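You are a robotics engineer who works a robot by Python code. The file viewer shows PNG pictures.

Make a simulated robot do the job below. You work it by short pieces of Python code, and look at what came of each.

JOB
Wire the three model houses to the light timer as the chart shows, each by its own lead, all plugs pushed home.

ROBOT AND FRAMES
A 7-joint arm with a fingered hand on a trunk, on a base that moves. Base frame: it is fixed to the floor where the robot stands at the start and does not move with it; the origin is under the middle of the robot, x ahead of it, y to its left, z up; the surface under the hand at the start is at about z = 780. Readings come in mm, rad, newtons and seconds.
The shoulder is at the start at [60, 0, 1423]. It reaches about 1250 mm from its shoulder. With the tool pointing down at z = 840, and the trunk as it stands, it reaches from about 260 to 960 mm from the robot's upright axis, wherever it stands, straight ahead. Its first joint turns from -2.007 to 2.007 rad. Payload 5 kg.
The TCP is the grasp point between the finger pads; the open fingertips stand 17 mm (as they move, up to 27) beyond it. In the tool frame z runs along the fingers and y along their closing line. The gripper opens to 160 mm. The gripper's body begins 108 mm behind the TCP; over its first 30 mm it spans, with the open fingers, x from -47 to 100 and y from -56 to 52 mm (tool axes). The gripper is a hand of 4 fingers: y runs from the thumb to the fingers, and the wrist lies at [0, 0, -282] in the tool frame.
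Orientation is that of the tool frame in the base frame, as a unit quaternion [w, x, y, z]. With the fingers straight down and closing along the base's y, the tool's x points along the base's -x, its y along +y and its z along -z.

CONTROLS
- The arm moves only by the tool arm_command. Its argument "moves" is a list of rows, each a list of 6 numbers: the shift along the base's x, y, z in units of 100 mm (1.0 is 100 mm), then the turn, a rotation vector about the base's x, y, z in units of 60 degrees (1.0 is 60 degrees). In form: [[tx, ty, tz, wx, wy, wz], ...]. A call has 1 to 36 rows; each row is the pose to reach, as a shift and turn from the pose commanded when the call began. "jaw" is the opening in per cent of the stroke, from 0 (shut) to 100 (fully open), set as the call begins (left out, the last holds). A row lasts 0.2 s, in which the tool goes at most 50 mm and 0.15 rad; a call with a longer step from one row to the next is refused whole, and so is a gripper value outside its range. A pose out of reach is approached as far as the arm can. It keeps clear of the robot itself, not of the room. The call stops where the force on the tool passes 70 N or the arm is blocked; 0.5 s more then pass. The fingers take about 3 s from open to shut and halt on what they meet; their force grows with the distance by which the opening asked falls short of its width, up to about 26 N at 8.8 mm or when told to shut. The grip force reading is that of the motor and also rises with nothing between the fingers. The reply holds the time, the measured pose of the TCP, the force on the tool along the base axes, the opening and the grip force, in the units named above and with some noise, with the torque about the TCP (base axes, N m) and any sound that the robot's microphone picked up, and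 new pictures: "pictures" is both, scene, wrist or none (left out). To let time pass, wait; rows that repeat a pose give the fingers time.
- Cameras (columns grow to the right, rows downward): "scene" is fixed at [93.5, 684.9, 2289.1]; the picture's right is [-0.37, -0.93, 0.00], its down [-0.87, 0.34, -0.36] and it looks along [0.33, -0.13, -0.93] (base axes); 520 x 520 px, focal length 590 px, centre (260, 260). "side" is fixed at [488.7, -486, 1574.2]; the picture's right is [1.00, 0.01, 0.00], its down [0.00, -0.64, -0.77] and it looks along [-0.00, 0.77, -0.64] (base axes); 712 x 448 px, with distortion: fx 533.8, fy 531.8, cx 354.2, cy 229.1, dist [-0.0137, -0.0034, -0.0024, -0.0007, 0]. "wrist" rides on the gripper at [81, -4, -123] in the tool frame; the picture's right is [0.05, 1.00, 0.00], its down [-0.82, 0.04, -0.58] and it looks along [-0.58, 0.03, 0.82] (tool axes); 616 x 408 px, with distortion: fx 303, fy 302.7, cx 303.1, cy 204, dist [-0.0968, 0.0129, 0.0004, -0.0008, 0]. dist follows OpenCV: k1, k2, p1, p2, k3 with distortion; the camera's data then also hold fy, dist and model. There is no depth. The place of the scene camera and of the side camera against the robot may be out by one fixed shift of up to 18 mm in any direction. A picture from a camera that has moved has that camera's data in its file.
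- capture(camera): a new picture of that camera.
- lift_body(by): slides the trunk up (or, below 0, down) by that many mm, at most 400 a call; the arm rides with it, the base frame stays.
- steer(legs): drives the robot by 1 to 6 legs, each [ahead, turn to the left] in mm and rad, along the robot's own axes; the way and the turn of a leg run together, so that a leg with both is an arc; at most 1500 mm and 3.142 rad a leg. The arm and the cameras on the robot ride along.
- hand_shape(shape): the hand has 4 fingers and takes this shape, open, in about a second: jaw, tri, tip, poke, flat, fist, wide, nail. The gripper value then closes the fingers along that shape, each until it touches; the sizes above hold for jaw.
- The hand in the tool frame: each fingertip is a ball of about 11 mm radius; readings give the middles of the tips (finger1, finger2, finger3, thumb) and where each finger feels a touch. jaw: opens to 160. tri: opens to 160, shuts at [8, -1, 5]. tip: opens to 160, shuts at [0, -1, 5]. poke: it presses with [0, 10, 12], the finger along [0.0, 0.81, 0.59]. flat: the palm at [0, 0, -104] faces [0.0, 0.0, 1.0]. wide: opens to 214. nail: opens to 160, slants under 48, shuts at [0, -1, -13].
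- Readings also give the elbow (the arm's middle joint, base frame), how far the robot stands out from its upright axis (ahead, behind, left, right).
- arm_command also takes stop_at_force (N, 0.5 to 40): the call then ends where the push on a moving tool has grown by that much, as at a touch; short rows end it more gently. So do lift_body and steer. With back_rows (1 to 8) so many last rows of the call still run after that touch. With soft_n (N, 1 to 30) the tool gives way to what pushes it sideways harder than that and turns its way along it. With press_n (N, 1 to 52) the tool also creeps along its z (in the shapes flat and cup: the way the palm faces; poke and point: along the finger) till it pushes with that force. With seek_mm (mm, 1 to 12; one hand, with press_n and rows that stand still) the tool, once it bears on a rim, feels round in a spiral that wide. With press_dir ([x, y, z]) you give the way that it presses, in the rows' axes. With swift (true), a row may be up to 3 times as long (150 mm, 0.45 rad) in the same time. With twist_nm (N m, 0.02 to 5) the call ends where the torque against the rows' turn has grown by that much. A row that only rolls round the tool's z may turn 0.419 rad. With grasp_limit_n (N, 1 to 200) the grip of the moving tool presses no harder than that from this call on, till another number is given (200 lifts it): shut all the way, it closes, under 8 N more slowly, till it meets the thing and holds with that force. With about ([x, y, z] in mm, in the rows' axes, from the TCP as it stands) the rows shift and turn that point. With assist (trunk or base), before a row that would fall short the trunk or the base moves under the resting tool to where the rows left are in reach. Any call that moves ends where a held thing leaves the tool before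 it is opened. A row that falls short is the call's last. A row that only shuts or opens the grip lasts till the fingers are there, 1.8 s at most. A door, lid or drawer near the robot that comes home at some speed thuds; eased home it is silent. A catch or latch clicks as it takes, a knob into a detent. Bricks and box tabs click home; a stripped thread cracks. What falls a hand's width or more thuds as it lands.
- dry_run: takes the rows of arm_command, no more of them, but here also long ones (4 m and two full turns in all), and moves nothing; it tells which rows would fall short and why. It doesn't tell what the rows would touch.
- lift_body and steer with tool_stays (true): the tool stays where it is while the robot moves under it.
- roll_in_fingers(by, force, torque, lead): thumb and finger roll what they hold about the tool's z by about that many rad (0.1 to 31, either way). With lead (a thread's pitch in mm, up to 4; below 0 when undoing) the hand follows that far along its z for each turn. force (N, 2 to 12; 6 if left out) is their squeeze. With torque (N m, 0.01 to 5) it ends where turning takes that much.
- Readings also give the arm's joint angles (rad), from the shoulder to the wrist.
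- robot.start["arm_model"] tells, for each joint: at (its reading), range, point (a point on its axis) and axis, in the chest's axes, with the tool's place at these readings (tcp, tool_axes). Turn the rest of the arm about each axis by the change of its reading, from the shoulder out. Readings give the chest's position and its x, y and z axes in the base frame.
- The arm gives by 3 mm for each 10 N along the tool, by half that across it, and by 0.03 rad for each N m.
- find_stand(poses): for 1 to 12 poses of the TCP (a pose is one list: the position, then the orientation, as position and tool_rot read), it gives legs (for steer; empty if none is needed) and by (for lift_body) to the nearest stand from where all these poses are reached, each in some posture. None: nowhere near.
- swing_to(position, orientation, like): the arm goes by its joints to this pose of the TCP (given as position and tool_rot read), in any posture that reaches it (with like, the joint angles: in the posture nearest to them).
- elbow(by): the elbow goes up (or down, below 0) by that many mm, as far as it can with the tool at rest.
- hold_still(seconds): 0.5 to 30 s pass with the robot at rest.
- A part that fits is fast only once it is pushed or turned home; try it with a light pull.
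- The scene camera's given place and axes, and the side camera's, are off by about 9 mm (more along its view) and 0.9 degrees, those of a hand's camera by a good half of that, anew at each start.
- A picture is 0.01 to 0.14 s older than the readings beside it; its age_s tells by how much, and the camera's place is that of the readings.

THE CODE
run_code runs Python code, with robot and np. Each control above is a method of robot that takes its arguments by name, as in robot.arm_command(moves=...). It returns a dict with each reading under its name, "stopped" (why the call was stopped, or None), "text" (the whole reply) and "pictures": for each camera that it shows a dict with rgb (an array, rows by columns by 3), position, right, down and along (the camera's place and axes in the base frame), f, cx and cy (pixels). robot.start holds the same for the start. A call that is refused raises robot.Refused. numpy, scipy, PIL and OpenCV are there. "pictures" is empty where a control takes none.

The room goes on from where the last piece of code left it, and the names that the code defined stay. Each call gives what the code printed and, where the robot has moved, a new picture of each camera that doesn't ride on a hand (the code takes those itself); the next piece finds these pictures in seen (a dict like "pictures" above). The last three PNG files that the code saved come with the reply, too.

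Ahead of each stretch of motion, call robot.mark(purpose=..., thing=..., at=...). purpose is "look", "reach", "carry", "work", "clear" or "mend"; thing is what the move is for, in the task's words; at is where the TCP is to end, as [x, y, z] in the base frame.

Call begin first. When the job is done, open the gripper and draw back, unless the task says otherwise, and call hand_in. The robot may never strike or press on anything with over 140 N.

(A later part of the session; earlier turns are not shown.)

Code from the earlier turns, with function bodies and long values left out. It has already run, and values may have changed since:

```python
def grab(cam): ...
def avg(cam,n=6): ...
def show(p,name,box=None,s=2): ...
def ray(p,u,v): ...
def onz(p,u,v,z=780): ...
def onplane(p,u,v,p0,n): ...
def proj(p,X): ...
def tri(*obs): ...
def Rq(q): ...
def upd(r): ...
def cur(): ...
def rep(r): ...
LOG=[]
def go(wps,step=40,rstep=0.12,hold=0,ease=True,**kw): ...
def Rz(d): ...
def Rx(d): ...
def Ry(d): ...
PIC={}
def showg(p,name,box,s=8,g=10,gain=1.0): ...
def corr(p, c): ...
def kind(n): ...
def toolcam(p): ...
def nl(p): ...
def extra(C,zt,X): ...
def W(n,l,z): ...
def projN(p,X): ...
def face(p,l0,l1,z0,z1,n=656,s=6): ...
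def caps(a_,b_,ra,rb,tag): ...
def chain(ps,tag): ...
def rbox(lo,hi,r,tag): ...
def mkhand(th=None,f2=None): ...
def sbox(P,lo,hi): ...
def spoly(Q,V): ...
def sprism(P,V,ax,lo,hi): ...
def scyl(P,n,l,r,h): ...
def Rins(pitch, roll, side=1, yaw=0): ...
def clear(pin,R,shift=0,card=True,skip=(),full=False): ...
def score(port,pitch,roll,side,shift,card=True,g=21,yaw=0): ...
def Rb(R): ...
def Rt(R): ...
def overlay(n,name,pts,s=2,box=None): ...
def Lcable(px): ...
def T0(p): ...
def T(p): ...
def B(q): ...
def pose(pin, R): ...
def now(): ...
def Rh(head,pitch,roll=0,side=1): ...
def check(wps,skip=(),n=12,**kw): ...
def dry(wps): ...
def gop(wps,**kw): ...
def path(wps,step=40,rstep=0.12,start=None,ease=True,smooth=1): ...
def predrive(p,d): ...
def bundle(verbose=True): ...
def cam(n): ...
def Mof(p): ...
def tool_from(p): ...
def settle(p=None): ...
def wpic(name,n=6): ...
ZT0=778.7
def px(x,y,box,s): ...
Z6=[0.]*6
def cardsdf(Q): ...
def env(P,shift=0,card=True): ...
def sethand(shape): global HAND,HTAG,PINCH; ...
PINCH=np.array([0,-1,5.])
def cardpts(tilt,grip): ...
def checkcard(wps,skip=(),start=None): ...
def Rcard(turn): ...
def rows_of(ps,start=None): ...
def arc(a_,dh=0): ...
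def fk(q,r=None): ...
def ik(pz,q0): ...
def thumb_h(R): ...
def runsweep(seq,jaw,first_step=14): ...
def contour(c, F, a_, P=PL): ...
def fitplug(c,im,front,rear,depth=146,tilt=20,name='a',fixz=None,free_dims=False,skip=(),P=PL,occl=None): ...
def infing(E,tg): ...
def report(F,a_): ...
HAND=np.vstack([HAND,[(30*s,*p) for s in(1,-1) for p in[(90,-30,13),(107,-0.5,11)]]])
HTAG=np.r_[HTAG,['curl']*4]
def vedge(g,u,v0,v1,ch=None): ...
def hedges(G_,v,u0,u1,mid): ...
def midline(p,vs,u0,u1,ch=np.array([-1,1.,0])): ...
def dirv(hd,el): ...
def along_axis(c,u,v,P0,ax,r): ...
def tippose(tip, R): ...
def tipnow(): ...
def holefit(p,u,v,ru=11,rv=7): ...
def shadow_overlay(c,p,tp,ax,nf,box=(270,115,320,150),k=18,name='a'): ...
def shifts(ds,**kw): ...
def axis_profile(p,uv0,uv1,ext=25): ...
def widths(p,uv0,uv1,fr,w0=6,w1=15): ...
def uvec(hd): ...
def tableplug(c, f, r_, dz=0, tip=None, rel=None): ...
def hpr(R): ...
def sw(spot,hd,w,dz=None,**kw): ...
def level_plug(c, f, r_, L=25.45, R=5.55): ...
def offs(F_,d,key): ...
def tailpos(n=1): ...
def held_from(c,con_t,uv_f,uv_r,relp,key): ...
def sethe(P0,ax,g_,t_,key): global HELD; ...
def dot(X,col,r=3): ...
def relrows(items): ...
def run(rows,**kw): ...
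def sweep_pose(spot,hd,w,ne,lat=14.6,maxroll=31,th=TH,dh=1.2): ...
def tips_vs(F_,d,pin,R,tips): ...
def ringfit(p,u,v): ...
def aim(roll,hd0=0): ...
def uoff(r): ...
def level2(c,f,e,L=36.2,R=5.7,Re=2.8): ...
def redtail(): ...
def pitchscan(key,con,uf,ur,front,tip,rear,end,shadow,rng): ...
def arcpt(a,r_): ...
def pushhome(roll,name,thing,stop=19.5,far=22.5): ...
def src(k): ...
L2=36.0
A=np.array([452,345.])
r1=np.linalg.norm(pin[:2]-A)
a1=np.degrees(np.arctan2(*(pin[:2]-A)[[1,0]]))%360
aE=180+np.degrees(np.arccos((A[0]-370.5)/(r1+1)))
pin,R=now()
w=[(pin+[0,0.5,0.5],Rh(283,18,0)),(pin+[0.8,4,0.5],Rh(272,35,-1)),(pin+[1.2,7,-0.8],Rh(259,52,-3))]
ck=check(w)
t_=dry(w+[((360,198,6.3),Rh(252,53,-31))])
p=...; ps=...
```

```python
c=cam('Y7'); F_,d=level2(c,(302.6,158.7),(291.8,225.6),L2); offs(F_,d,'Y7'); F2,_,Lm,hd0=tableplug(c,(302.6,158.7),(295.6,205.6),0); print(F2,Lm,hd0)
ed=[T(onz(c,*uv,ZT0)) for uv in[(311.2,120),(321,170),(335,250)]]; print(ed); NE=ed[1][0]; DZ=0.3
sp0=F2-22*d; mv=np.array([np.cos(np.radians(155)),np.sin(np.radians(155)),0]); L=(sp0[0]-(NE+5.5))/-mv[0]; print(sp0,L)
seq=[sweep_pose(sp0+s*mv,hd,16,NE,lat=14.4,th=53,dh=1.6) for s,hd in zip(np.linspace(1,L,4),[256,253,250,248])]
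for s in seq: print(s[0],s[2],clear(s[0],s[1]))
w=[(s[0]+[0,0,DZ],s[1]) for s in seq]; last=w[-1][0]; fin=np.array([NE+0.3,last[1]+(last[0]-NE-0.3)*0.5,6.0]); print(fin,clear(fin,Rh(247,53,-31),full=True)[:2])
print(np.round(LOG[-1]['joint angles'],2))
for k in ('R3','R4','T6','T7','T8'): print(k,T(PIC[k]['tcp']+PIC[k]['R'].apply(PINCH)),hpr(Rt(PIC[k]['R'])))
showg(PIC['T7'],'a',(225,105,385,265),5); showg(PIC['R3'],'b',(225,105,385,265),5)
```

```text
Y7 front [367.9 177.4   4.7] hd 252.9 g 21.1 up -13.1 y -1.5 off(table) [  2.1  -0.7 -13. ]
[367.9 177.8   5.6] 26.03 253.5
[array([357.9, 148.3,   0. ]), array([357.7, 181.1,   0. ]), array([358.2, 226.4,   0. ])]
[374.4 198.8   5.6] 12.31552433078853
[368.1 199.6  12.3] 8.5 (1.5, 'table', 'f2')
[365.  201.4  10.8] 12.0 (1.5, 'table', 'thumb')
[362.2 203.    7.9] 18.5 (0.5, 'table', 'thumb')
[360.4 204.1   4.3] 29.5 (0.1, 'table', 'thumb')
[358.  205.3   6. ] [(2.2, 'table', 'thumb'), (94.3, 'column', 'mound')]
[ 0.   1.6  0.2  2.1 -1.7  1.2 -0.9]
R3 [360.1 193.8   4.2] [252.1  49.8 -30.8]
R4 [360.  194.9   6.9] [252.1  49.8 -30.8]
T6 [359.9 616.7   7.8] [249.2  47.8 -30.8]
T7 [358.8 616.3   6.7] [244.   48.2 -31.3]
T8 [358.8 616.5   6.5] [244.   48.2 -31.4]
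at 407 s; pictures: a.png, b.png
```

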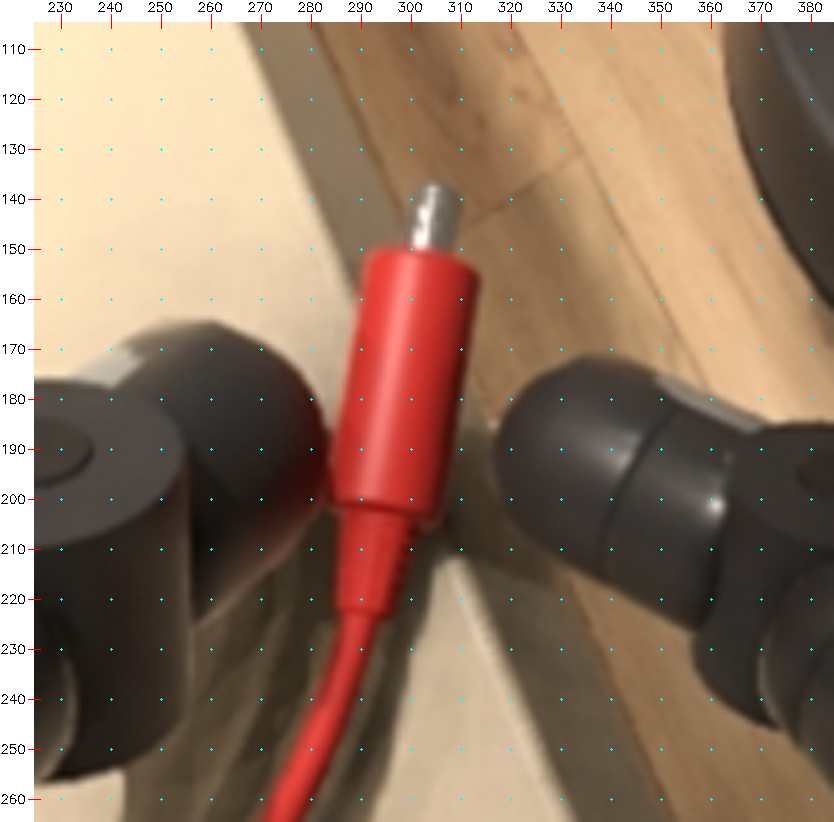

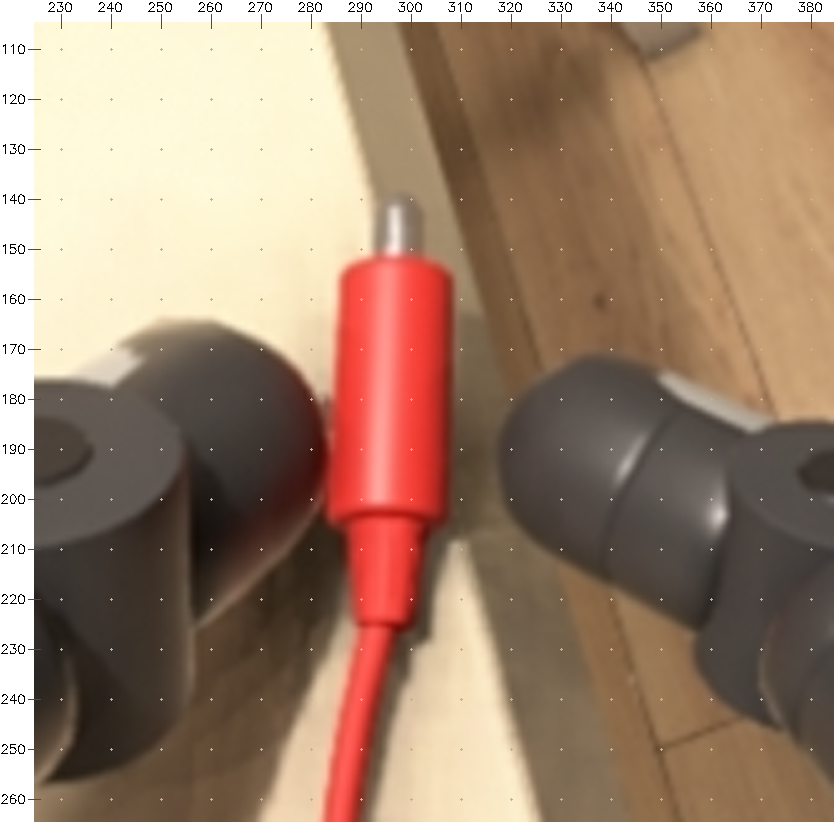

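```python
NE=358.0
w=[((369.0,199.4,13.2),Rh(256,53,-7.5)),((365.3,201.2,11.3),Rh(253,53,-12)),((362.5,202.6,8.6),Rh(251,53,-18.5)),((360.8,203.4,6.6),Rh(250,53,-26)),((359.3,204.0,5.8),Rh(249,53,-31))]
for x in w: print(clear(np.array(x[0]),x[1],full=True)[:1])
ps=path([pose(*x) for x in w],step=3,rstep=0.07,ease=False); ps+=[ps[-1]]
r=run(rows_of(ps),stop_at_force=10)
p=wpic('Y8',4); print(now()[0],hpr(now()[1])); showg(p,'a',(225,105,385,265),6)
```

```text
[(1.9, 'table', 'f2')]
[(1.9, 'table', 'f2')]
[(1.2, 'table', 'thumb')]
[(1.4, 'table', 'thumb')]
[(2.0, 'table', 'thumb')]
t 408.8 pos [331.5, 252.5, 786.8] F [0.6, 0.1, 0.0] T [-0.02, 0.01, 0.03] open 16.8 ff 0.0 stop None
  F(n,l,h) [0.6 0.  0. ] None [30.9, 125.0, -16.1] {}
[360.5 202.    4.2] [248.9  53.2 -30.8]
at 409 s; pictures: scene, side, a.png
```

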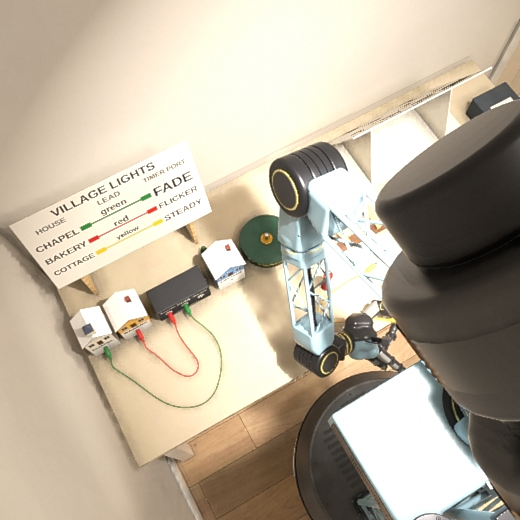

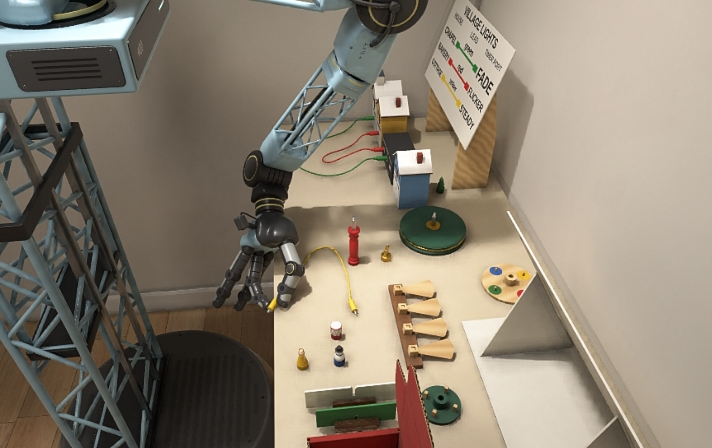

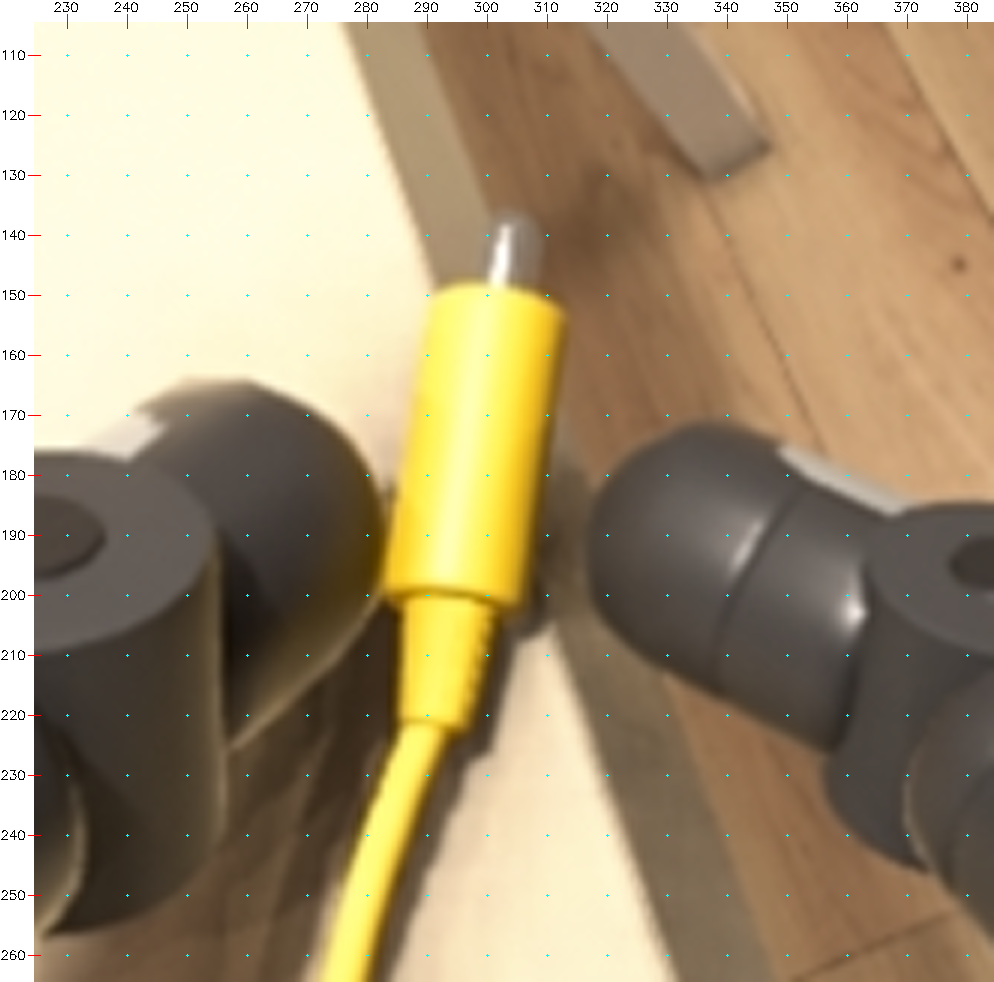

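```python
c=cam('Y8'); F_,d=level2(c,(302.0,148.2),(291.3,220.7),L2); g_,o=offs(F_,d,'Y8'); print([T(onz(c,*uv,ZT0+F_[2]-5.6)) for uv in[(277,110),(290,143),(326,250)]],tableplug(c,(302.0,148.2),(295,199.2),0))
for k,f,e in(('T7',(302.4,150.0),(290.3,221.5)),('R3',(297.3,150.8),(294.5,224.7))):
    a,b=level2(cam(k),f,e,L2); offs(a,b,k)
for r_ in LOG:
    if r_.get('touch') and r_['touch'][1] and r_['touch'][3] and 330<r_['time']<385 and r_['position'][0]<340: print(r_['time'],uoff(r_),r_['touch'],r_['opening'])
```

```text
Y8 front [352.9 182.4   4.1] hd 242.5 g 20.9 up -1.2 y -2.0 off(table) [ 2.1 -1.1 -0. ]
[array([359.5, 140.9,  -1.5]), array([358.7, 168.1,  -1.5]), array([359.6, 232.4,  -1.5])] (array([352.6, 183.9,   5.6]), array([364.3, 206.9,   5.6]), np.float64(25.76), np.float64(243.1))
T7 front [351.1 595.8   2.7] hd 235.9 g 21.3 up -6.1 y -2.2 off(table) [ 4.2 -2.8 -4.1]
R3 front [356.1 174.9   4.7] hd 252.5 g 19.2 up -0.6 y -1.9 off(table) [ 1.8 -0.6  0.5]
361.6 -5.1 [None, [1.7, 6.2, 11.7], None, [-5.0, -8.4, 9.5]] 7.5
370.9 -0.5 [None, [0.5, 5.6, 5.5], None, [0.3, -6.5, 2.8]] 10.6
at 409 s; pictures: none, as the robot has not moved
```

```python
pin,R=now(); a_=R.inv().apply(d); up=R.apply(np.array([a_[2],0,-a_[0]])); print('up',up)
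for hd in(249,245,242,240):
    Rn=Rh(hd,53,-31); P=pin+[0,0,1.5]+1.2*up
    for w_ in(16.8,10.6):
        fy=-0.9+w_/2+11; o=[]
        for x,y,z,r_ in[(0,fy,4.6,11.3),(0,27+w_/2,-15,13),(-5.7,fy-3.3,16.4,2),(5.7,fy-3.3,16.4,2)]:
            fc=P+Rn.apply(np.array([x,y,z])-PINCH); o.append(round(float(np.hypot(max(359.3-fc[0],0),max(fc[2],0))-r_),1))
        print(hd,w_,o)
for hd in(3,0,-3,-6):
    for ro in(0,5):
        print(hd,ro,clear(np.array([659.5-20,610.7,32.7]),Rh(hd,53,ro),card=False,full=True)[:4])
```

```text
up [-0.5  0.2  0.9]
249 16.8 [3.6, 15.5, 6.8, 13.7]
249 10.6 [1.1, 13.0, 4.3, 11.2]
245 16.8 [3.1, 13.4, 7.0, 14.1]
245 10.6 [0.7, 11.0, 4.5, 11.7]
242 16.8 [2.7, 11.8, 7.0, 14.4]
242 10.6 [0.4, 9.5, 4.7, 12.0]
240 16.8 [2.4, 10.7, 7.1, 14.5]
240 10.6 [0.1, 8.4, 4.8, 12.2]
3 0 [(-9.4, 'cot', 'curl'), (1.2, 'table', 'curl'), (8.3, 'timer', 'f2'), (49.4, 'chim', 'curl')]
3 5 [(-9.3, 'cot', 'curl'), (8.3, 'timer', 'f2'), (10.7, 'table', 'curl'), (43.9, 'chim', 'curl')]
0 0 [(-3.8, 'cot', 'curl'), (1.2, 'table', 'curl'), (7.8, 'timer', 'thumb'), (53.8, 'chim', 'curl')]
0 5 [(-3.8, 'cot', 'curl'), (7.8, 'timer', 'thumb'), (10.7, 'table', 'curl'), (48.5, 'chim', 'curl')]
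-3 0 [(1.2, 'table', 'curl'), (1.9, 'cot', 'curl'), (6.8, 'timer', 'thumb'), (58.3, 'chim', 'curl')]
-3 5 [(1.7, 'cot', 'curl'), (6.8, 'timer', 'thumb'), (10.7, 'table', 'curl'), (53.3, 'chim', 'curl')]
-6 0 [(1.2, 'table', 'curl'), (5.9, 'timer', 'thumb'), (7.6, 'cot', 'curl'), (63.0, 'chim', 'curl')]
-6 5 [(5.9, 'timer', 'thumb'), (7.3, 'cot', 'curl'), (10.7, 'table', 'curl'), (58.2, 'chim', 'curl')]
at 409 s; pictures: none, as the robot has not moved
```

```python
tgt=pin+1.0*up+[-0.4,0,0]-0.3*d
r=gop([(tgt,Rh(242,53,-31))],step=1.2,rstep=0.045,hold=1,ease=False,stop_at_force=8); print(r.get('touch'))
p=wpic('Y9',4); showg(p,'a',(225,105,385,265),6)
```

```text
t 409.9 pos [332.0, 253.2, 787.7] F [-0.5, -0.2, 0.6] T [0.03, 0.01, 0.03] open 16.8 ff 0.0 stop None
  pinch [361.6 204.2   6.7]
None
at 410 s; pictures: scene, side, a.png
```

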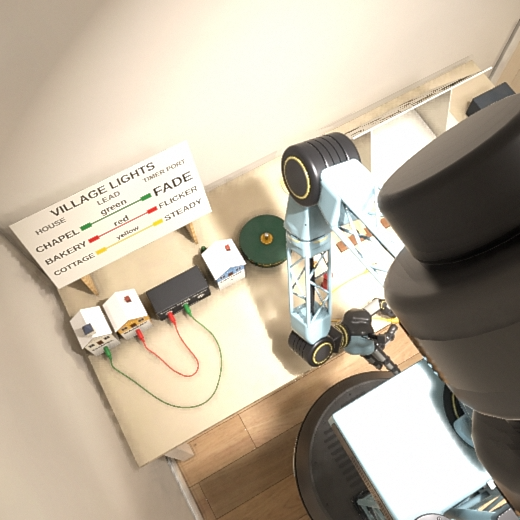

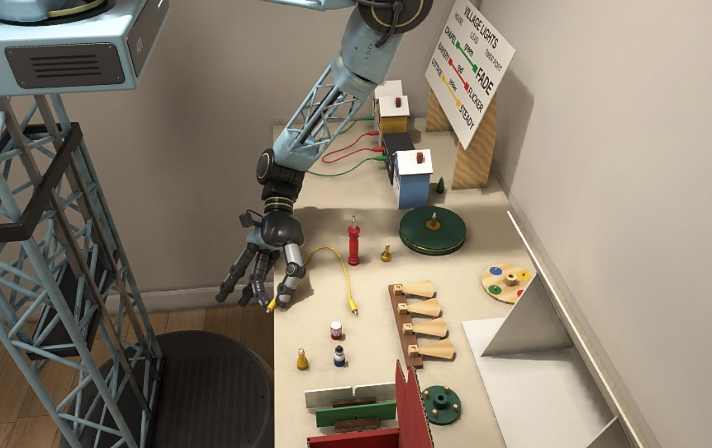

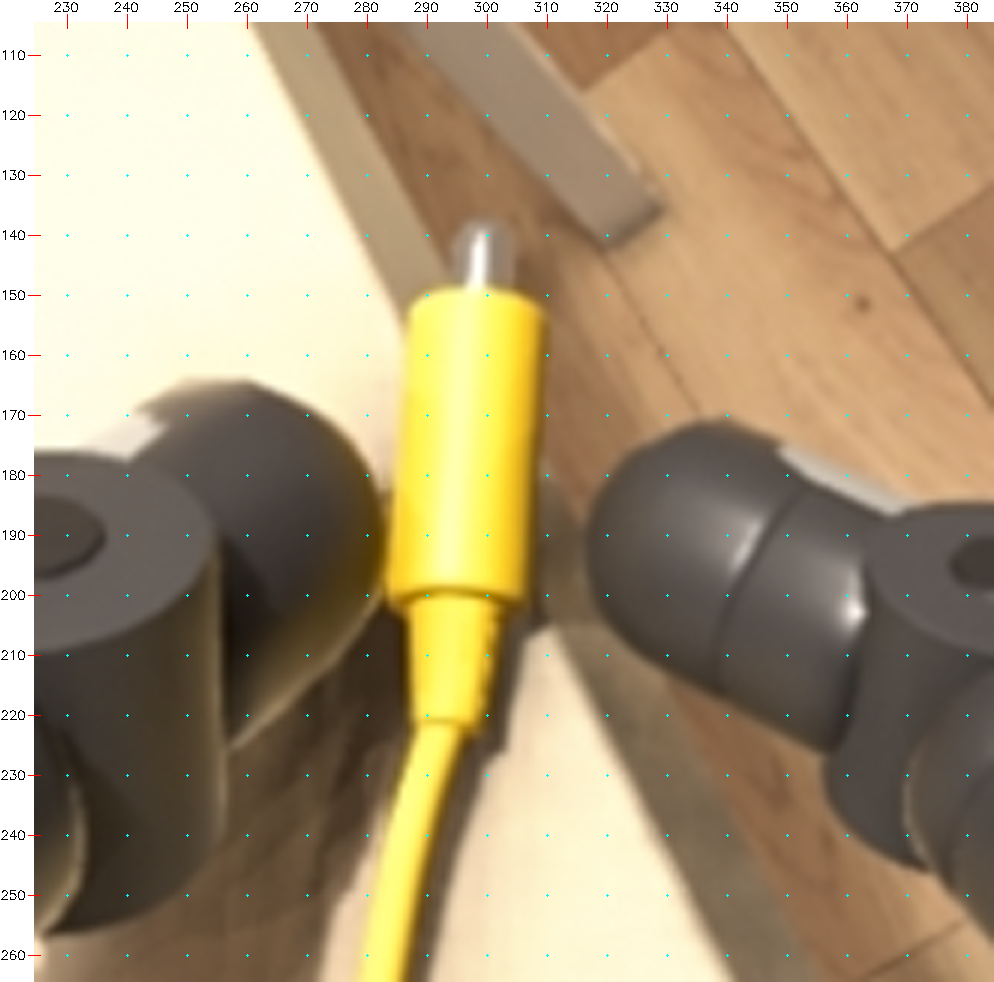

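```python
c=cam('Y9'); F_,d=level2(c,(298.4,148.7),(293.2,220.6),L2); g_,o=offs(F_,d,'Y9'); print([T(onz(c,*uv,ZT0+F_[2]-5.6)) for uv in[(263,110),(284,150),(334,250)]])
for k,a,b in(('Y9',(298.4,152),(295.2,199)),('Y8',(301.6,152),(295,199)),('T7',(302,153),(294,200)),('R3',(297.3,154),(295,202))):
    print(k,widths(PIC[k],a,b,[.15,.3,.45],8,14)[:,2].round(2))
```

```text
Y9 front [351.1 183.5   4.5] hd 239.9 g 21.3 up -2.2 y -2.1 off(table) [ 2.6 -1.5 -0.8]
[array([358.6, 134.7,  -1.1]), array([358.4, 170.9,  -1.1]), array([359. , 235.4,  -1.1])]
Y9 [22.6 21.6 21.8]
Y8 [21.9 21.8 21.8]
T7 [25.4 23.1 23.4]
R3 [22.9 23.4 23.7]
at 410 s; pictures: none, as the robot has not moved
```

```python
r=run([Z6]*3,jaw=0,grasp_limit_n=13); print(r['fingertips'],r['touch'],uoff(r) if r.get('touch') and r['touch'][1] and r['touch'][3] else None); p=wpic('Y10',4); print(now()[0]); showg(p,'a',(225,105,385,265),6)
```

```text
t 411.7 pos [331.9, 253.0, 788.1] F [-1.7, 0.4, 0.6] T [0.05, 0.01, 0.13] open 8.7 ff 13.4 stop None
  F(n,l,h) [-0.4  0.2  0.2] [None, [1.0, 6.1, 4.9], [-41.0, 47.7, -85.1], [0.4, -6.1, 2.6]] [30.1, 106.2, -1.2] {}
[[30.1, 106.2, -1.2], [0.6, 13.9, 5.6], [-29.5, 101.0, 2.3], [0.1, -15.5, 4.0]] [None, [1.0, 6.1, 4.9], [-41.0, 47.7, -85.1], [0.4, -6.1, 2.6]] 1.0
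[359.1 203.    5.6]
at 412 s; pictures: scene, side, a.png
```

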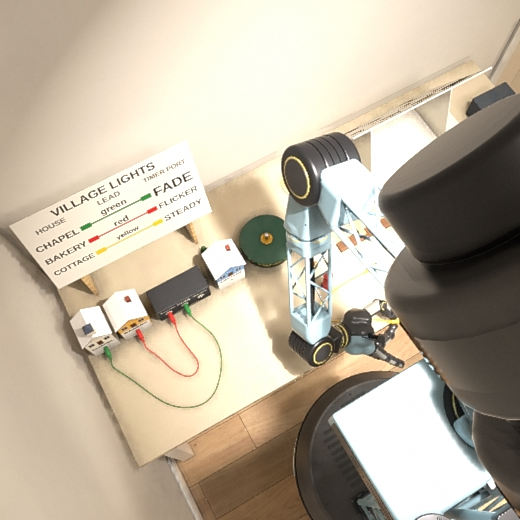

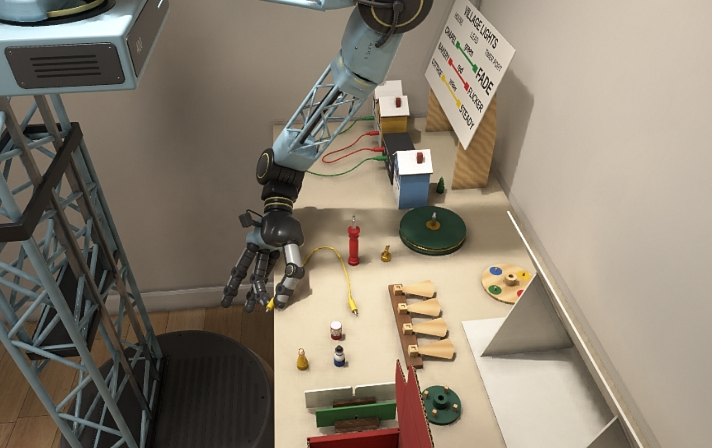

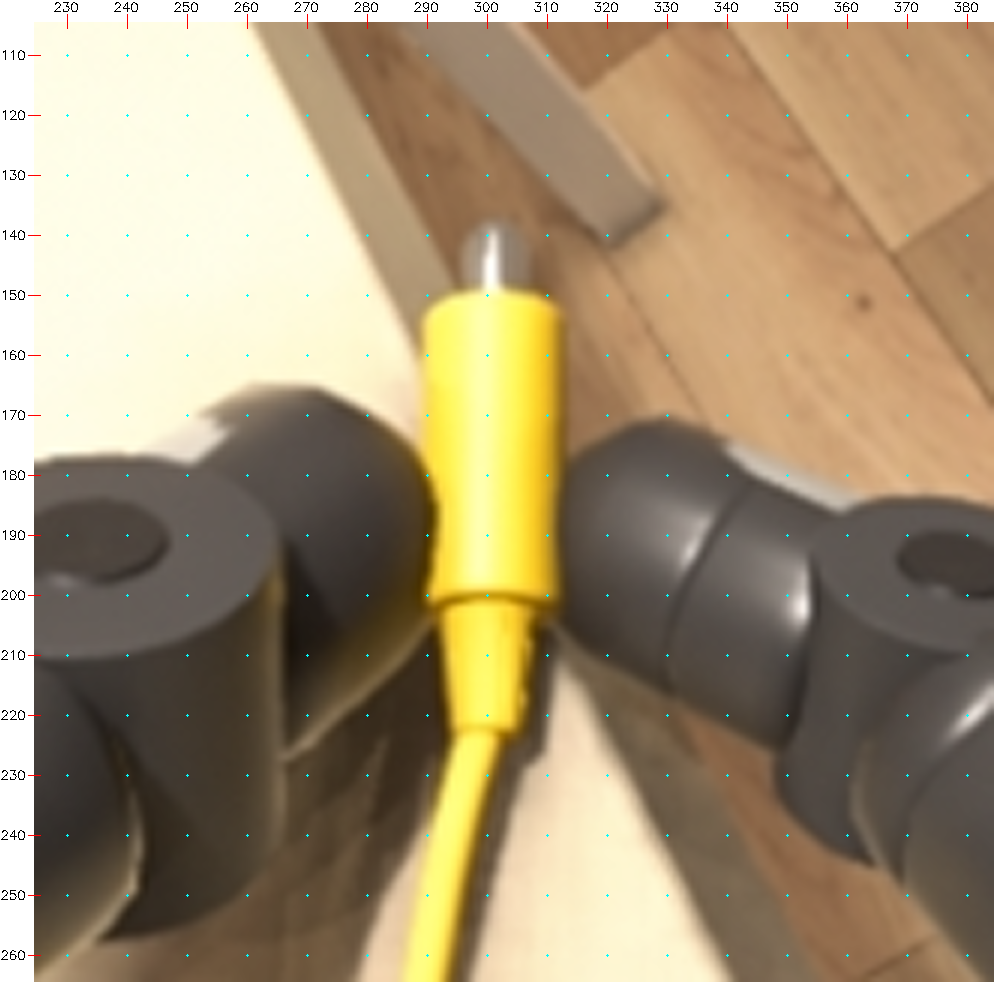

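```python
pin,R=now(); print(pin+R.apply(np.array([-41,47.7,-85.1])-PINCH))
for r_ in LOG[-30:]:
    if r_.get('touch') and r_['touch'][1] and r_['touch'][3]: print(r_['time'],r_['touch'][0],r_['touch'][2],r_['fingertips'][0],r_['fingertips'][2],r_['finger_force'])
PIC['D12']=avg('side',4); PIC['S12']=avg('scene',4); showg(PIC['D12'],'a',(205,195,385,335),6); showg(PIC['S12'],'b',(290,245,410,375),8)
```

```text
[358.  313.3  -0.1]
340.8 None None [29.7, 96.1, 4.7] [-29.2, 94.7, 5.5] 23.7
343.9 None None [29.7, 96.1, 4.7] [-29.2, 94.7, 5.5] 23.5
345.4 None None [29.7, 96.1, 4.7] [-29.2, 94.7, 5.5] 24.2
361.6 None None [30.3, 120.3, -10.0] [-30.7, 120.1, -10.7] 1.0
370.9 None None [30.0, 99.8, 1.8] [-30.7, 103.3, 1.2] 12.2
377.1 None None [30.1, 95.2, 4.1] [-30.7, 94.6, 3.3] 11.7
378.9 None None [30.1, 95.2, 4.1] [-30.7, 94.6, 3.3] 24.3
380.8 None None [30.1, 95.2, 4.1] [-30.7, 94.6, 3.3] 23.7
382.9 None None [30.1, 95.2, 4.1] [-30.7, 94.6, 3.3] 24.1
386.0 None None [30.1, 95.2, 4.1] [-30.7, 94.6, 3.3] 23.9
387.5 None None [29.8, 93.5, 4.6] [-30.2, 94.0, 5.4] 23.9
411.7 None [-41.0, 47.7, -85.1] [30.1, 106.2, -1.2] [-29.5, 101.0, 2.3] 13.4
at 412 s; pictures: a.png, b.png
```

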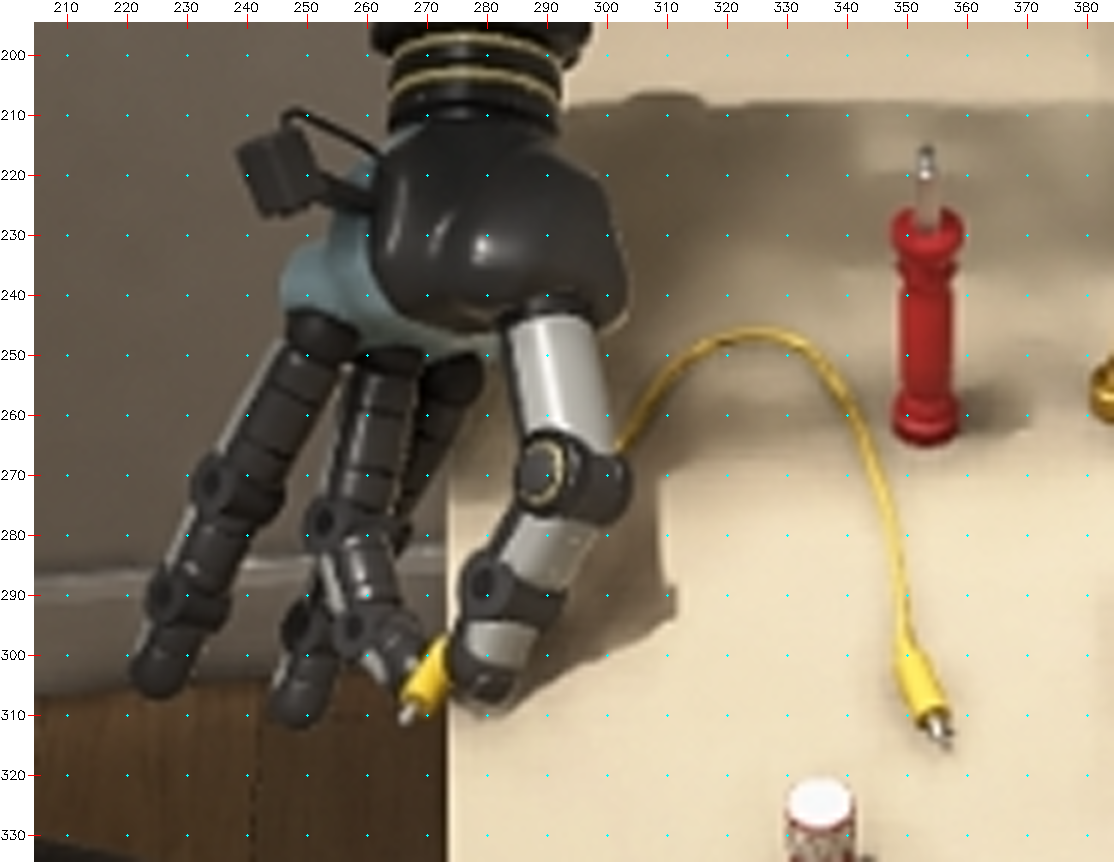

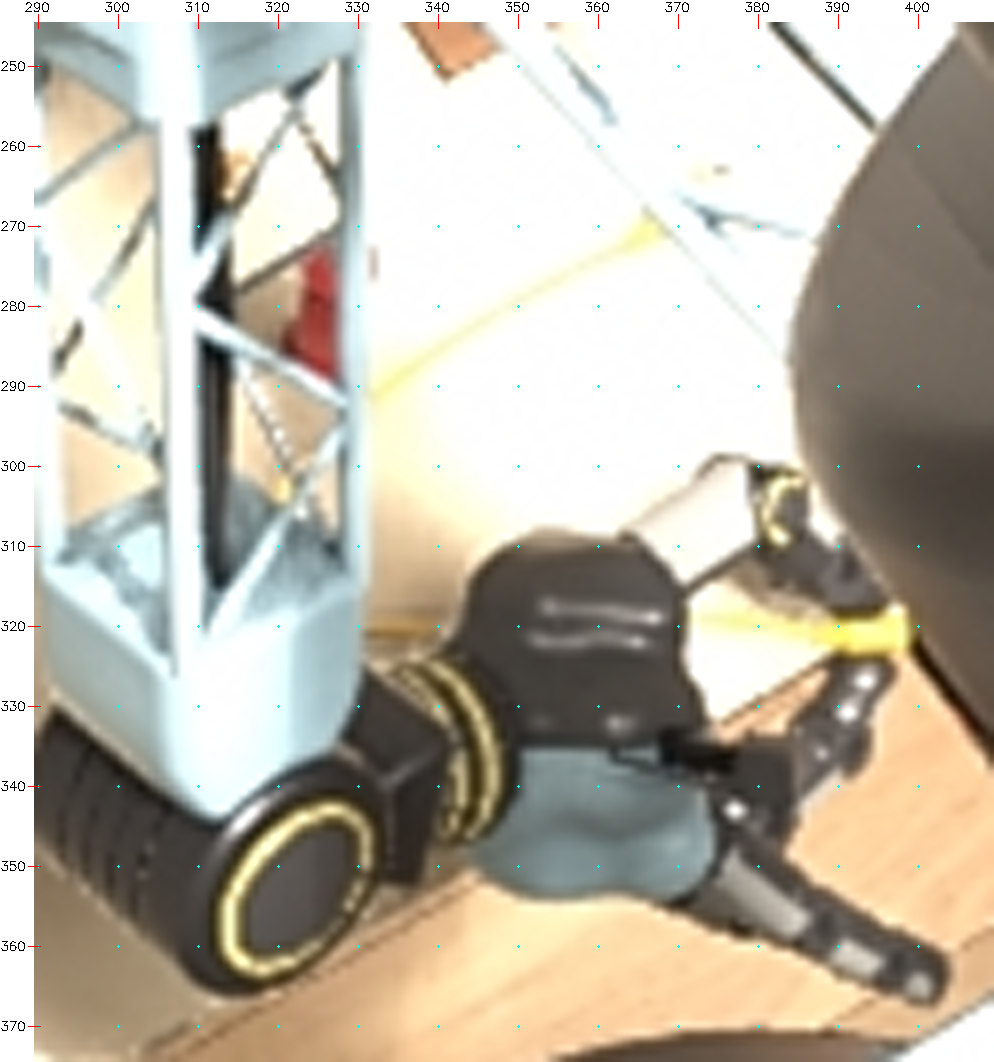

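```python
p_,R_=now()
w1=[(p_+[-4,0,22],Rh(243,53,-28)),((385,205,140),Rh(247,53,-8)),((450,182,290),Rh(252,53,8)),((495,160,385),Rh(255,53,14)),((490,168,440),Rh(256,53,16))]
w2=[((432,235,445),Rh(258,53,18)),((380,318,425),Rh(260,53,20))]
ck=check(w1[1:]+w2,start=pose(*w1[0])); t_=dry(w1+w2+[((380,325,370),Rh(262,53,18)),((400,450,330),Rh(285,53,12)),((450,560,240),Rh(320,53,8))]); print(ck,t_)
print([(h,t) for h,t in zip(HAND.round(1).tolist(),HTAG) if t=='curl'])
if 'every row' in t_ and ck[0][0]>5:
    robot.mark(purpose='carry',thing='yellow lead, first plug to the STEADY port',at=[float(x) for x in pose((627,608,33),Rh(-4,53,5))[0]])
    ps=path([pose(*w1[0])],step=8,ease=False); ps+=path([pose(*w) for w in w1[1:]+w2],step=23,start=ps[-1],smooth=4); print(len(ps))
    if len(ps)<=36:
        r=run(rows_of(ps)); print(r['joint angles'],T(np.array(r['elbow'])),uoff(r)); r=upd(robot.hold_still(seconds=5.0))
        p=wpic('Y11',1); print(now()[0]); show(p,'w'); PIC['D13']=grab('side'); PIC['S13']=grab('scene'); show(PIC['D13'],'a',(200,40,420,320),4)
```

```text
((24.0, 'table', 'f2'), [358.0, 203.0, 39.0]) every row is in reach
fingertips at the last pose, as now bent (base frame): [[333.0, 521.0, 1062.0], [369.0, 601.0, 1021.0], [304.0, 538.0, 1011.0], [384.0, 627.0, 1018.0]]
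[([30.0, 90.0, -30.0, 13.0], np.str_('curl')), ([30.0, 107.0, -0.5, 11.0], np.str_('curl')), ([-30.0, 90.0, -30.0, 13.0], np.str_('curl')), ([-30.0, 107.0, -0.5, 11.0], np.str_('curl'))]
32
t 418.6 pos [340.2, 368.6, 1207.6] F [0.1, 0.6, -0.7] T [-0.03, -0.03, 0.02] open 8.6 ff 13.3 stop None
  F(n,l,h) [ 0.2  0.6 -0.7] [None, [1.1, 5.2, 5.3], None, [0.9, -5.5, 2.7]] [29.7, 97.9, 3.3] {}
[0.169, 0.794, 0.787, 2.37, -0.846, 1.45, -1.695] [477.2 283.4 976.1] 1.0
[379.1 318.6 426.7]
at 424 s; pictures: scene, side, w.png, a.png
```

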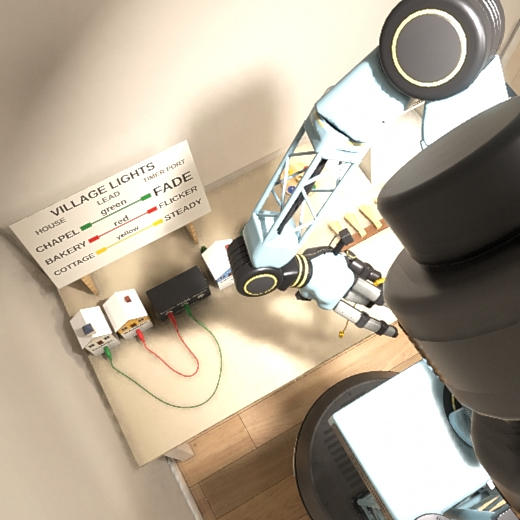

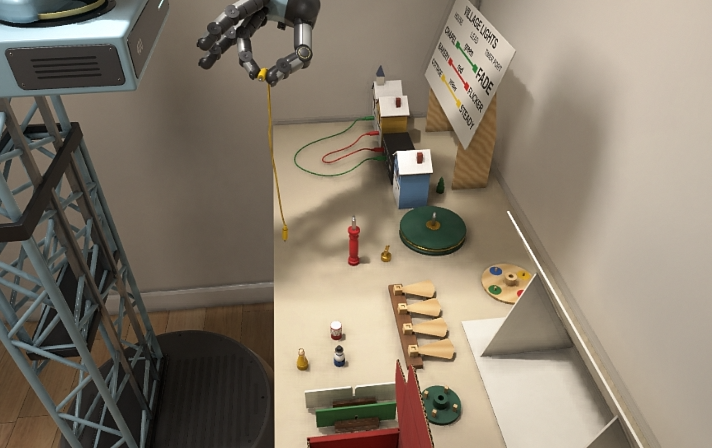

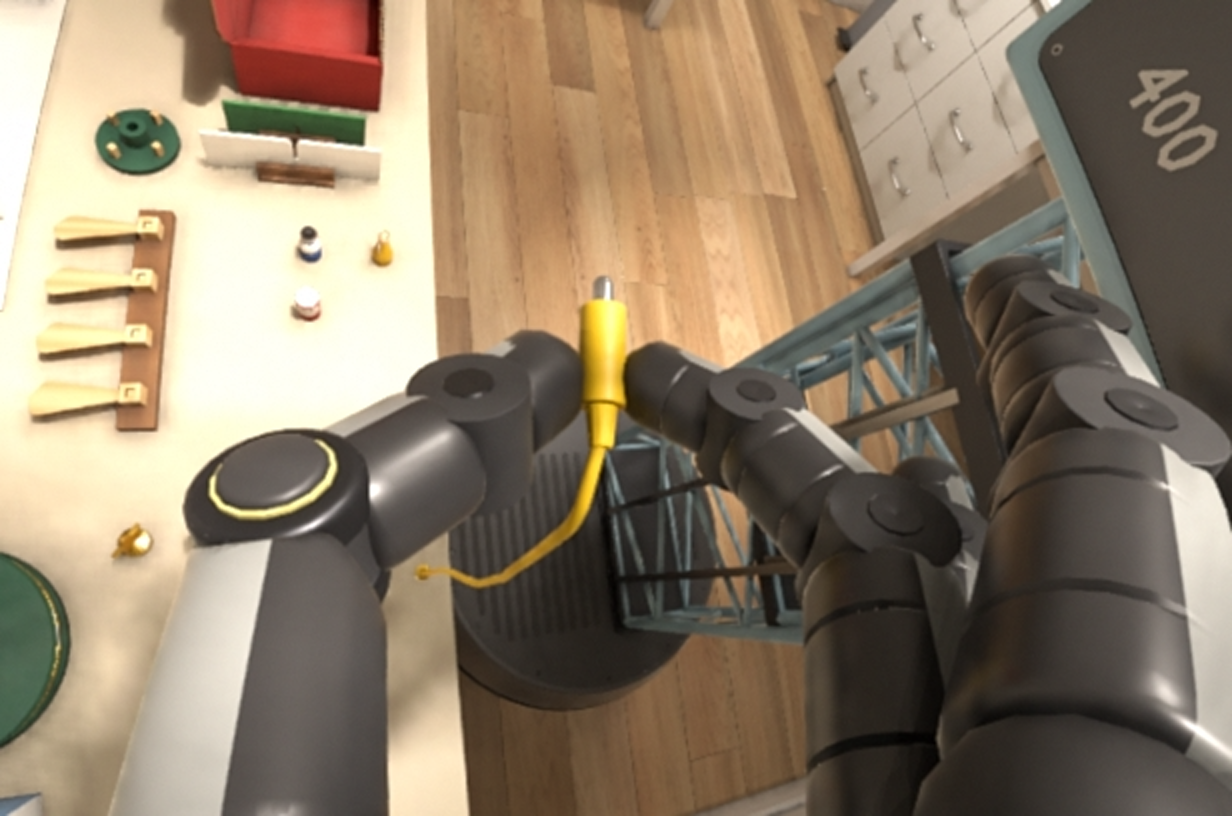

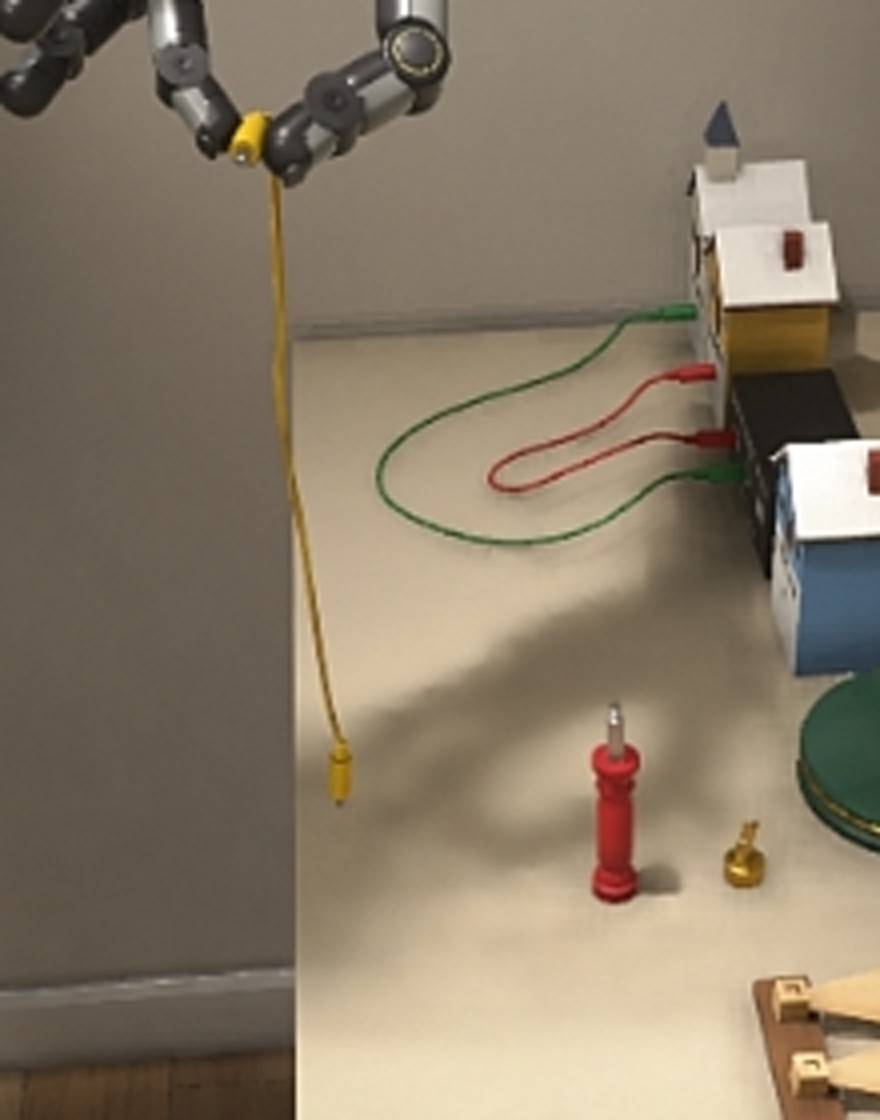

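```python
def tri2(obs):
    A_=np.zeros((3,3)); b_=np.zeros(3); rs=[]
    for k,uv in obs:
        o,d_=ray(cam(k),*uv); M=np.eye(3)-np.outer(d_,d_); A_+=M; b_+=M@o; rs.append((o,M))
    X=np.linalg.solve(A_,b_); return T(X),[round(float(np.linalg.norm(M@(X-o))),1) for o,M in rs]
print(tri2([('D13',(284.8,239.5)),('Y11',(210.5,286))]))
PIC['D14']=grab('side'); PIC['Y12']=wpic('Y12',1); showg(PIC['D14'],'a',(265,210,305,250),12); showg(PIC['Y12'],'b',(190,266,230,306),12)
print(cam('Y12')['position'],T(cam('Y12')['position']))
```

```text
(array([386.1, 349.5,  40.4]), [1.8, 1.8])
[ 386.5  413.7 1334.1] [436.  361.2 555.4]
at 424 s; pictures: a.png, b.png
```

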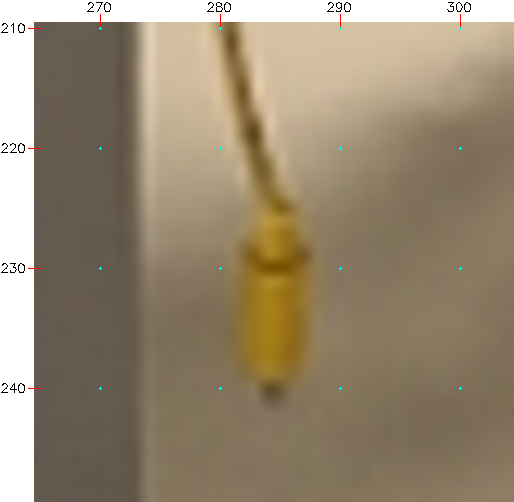

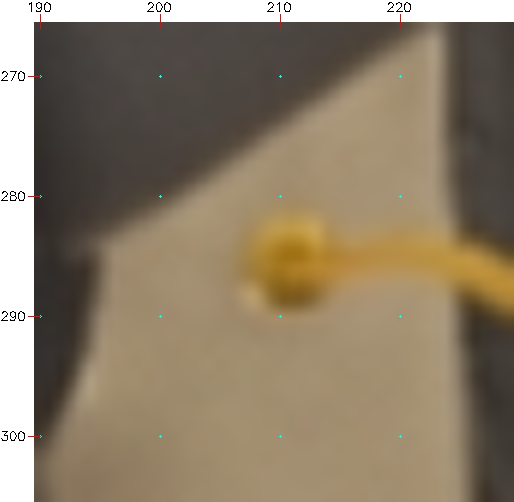

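```python
c=cam('Y12'); pp,Rr=PIC['Y12']['tcp'],PIC['Y12']['R']
def tool_on(uv,x): return Rr.inv().apply(onplane(c,*uv,pp+Rr.apply([x,0,0]),Rr.apply([1,0,0.]))-pp)
for x in(11,13): print(x,[tool_on(uv,x).round(1).tolist() for uv in[(235,192),(204.5,194),(265,190),(137,237),(94,250),(184,232)]])
print([(h,str(t)) for h,t in zip(HAND.round(1).tolist(),HTAG) if t=='thumb'])
for k in ('T9','T10'):
    pass
cT=cam('T9'); nf=659.5
showg(PIC['T9'],'a',(270,60,616,260),3,g=20,gain=1.4)
```

```text
11 [[11.0, -27.8, -14.5], [11.0, -39.7, -17.0], [11.0, -15.7, -11.9], [11.0, -55.3, -44.5], [11.0, -66.5, -51.7], [11.0, -40.4, -40.7]]
13 [[13.0, -27.0, -17.5], [13.0, -38.6, -19.9], [13.0, -15.4, -15.0], [13.0, -53.8, -46.7], [13.0, -64.6, -53.7], [13.0, -39.3, -43.0]]
[([0.0, -36.0, -112.0, 17.0], 'thumb'), ([0.0, -38.1, -104.6, 16.9], 'thumb'), ([0.0, -40.2, -97.2, 16.8], 'thumb'), ([0.0, -42.4, -89.9, 16.6], 'thumb'), ([0.0, -44.5, -82.5, 16.5], 'thumb'), ([0.0, -46.6, -75.1, 16.4], 'thumb'), ([0.0, -48.8, -67.8, 16.2], 'thumb'), ([0.0, -50.9, -60.4, 16.1], 'thumb'), ([0.0, -53.0, -53.0, 16.0], 'thumb'), ([0.0, -53.0, -53.0, 16.0], 'thumb'), ([0.0, -48.4, -46.2, 15.8], 'thumb'), ([0.0, -43.8, -39.4, 15.6], 'thumb'), ([0.0, -39.2, -32.6, 15.4], 'thumb'), ([0.0, -34.6, -25.8, 15.2], 'thumb'), ([0.0, -30.0, -19.0, 15.0], 'thumb'), ([0.0, -30.0, -19.0, 15.0], 'thumb'), ([0.0, -26.3, -11.2, 14.5], 'thumb'), ([0.0, -22.7, -3.3, 14.0], 'thumb'), ([0.0, -19.0, 4.5, 13.5], 'thumb')]
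at 424 s; pictures: a.png
```

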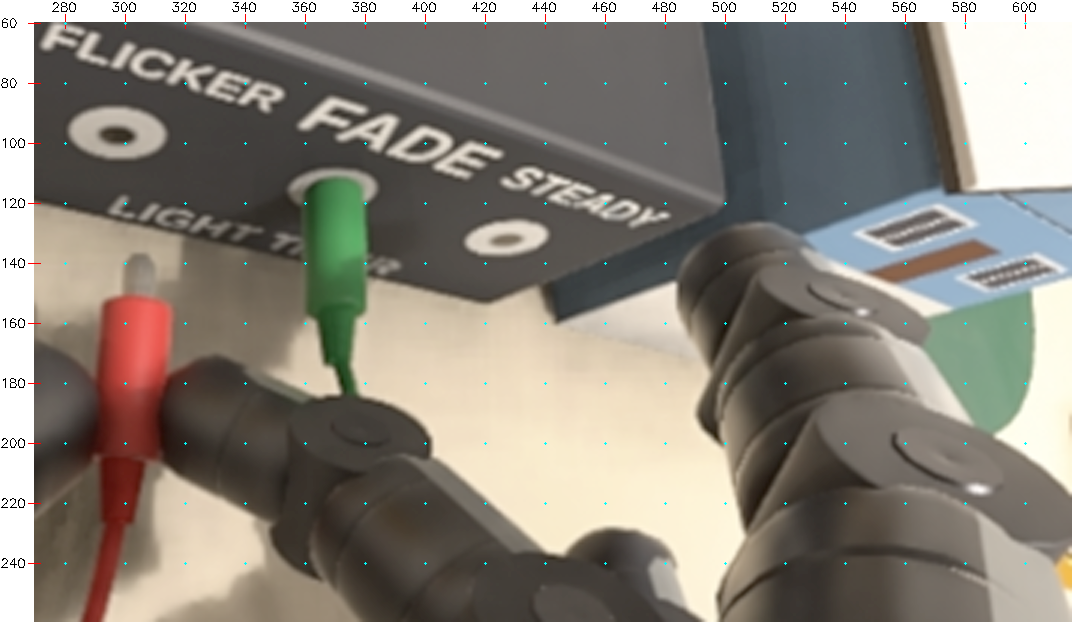

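```python
wI=[((368,315,393),Rh(260,53,20)),((371,362,368),Rh(265,53,18)),((385,445,335),Rh(282,53,14)),((425,528,275),Rh(308,53,11)),((490,590,200),Rh(335,53,9)),((560,607,110),Rh(352,53,7)),((606,608,40),Rh(357,53,6))]
ps=path([pose(*wI[0])],step=9,ease=False)[:-1]; ps+=path([pose(*w) for w in wI[1:]],step=21,rstep=0.1,smooth=2,start=ps[-1]); ps+=[ps[-1]]; ck=check(wI); print(len(ps),ck); t_=dry(wI+[((639,608,33),Rh(352,53,5))]); print(t_)
print([T(p+R.apply(PINCH)).round().tolist() for p,R in ps[:12]])
if len(ps)<=36 and 'every row' in t_ and ck[0][0]>12:
    r=run(rows_of(ps)); print(r['joint angles'],uoff(r))
    p=wpic('Y13',12); print(now()[0],hpr(now()[1])); show(p,'w',s=2); showg(p,'a',(235,75,345,235),s=7,g=10,gain=1.3)
```

```text
33 ((19.9, 'table', 'curl'), [606.0, 608.0, 40.0])
every row is in reach
fingertips at the last pose, as now bent (base frame): [[576.0, 592.0, 843.0], [560.0, 671.0, 812.0], [540.0, 588.0, 796.0], [559.0, 700.0, 810.0]]
[[376.0, 318.0, 418.0], [374.0, 317.0, 410.0], [371.0, 316.0, 401.0], [371.0, 328.0, 393.0], [371.0, 342.0, 383.0], [372.0, 359.0, 372.0], [374.0, 376.0, 363.0], [377.0, 395.0, 355.0], [380.0, 413.0, 347.0], [384.0, 432.0, 339.0], [389.0, 449.0, 330.0], [395.0, 465.0, 320.0]]
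t 430.5 pos [523.7, 679.5, 821.1] F [-0.2, 0.6, 0.5] T [0.02, -0.02, 0.03] open 7.8 ff 13.3 stop None
  F(n,l,h) [-0.1  0.6  0.5] [None, [1.0, 5.7, 4.6], None, [1.0, -6.0, 2.5]] [29.1, 94.9, 5.0] {}
[-0.539, 1.482, 0.271, 1.944, -2.386, 1.318, -1.717] 1.7
[608.8 606.6  38.4] [356.9  53.    6.2]
at 431 s; pictures: scene, side, w.png, a.png
```

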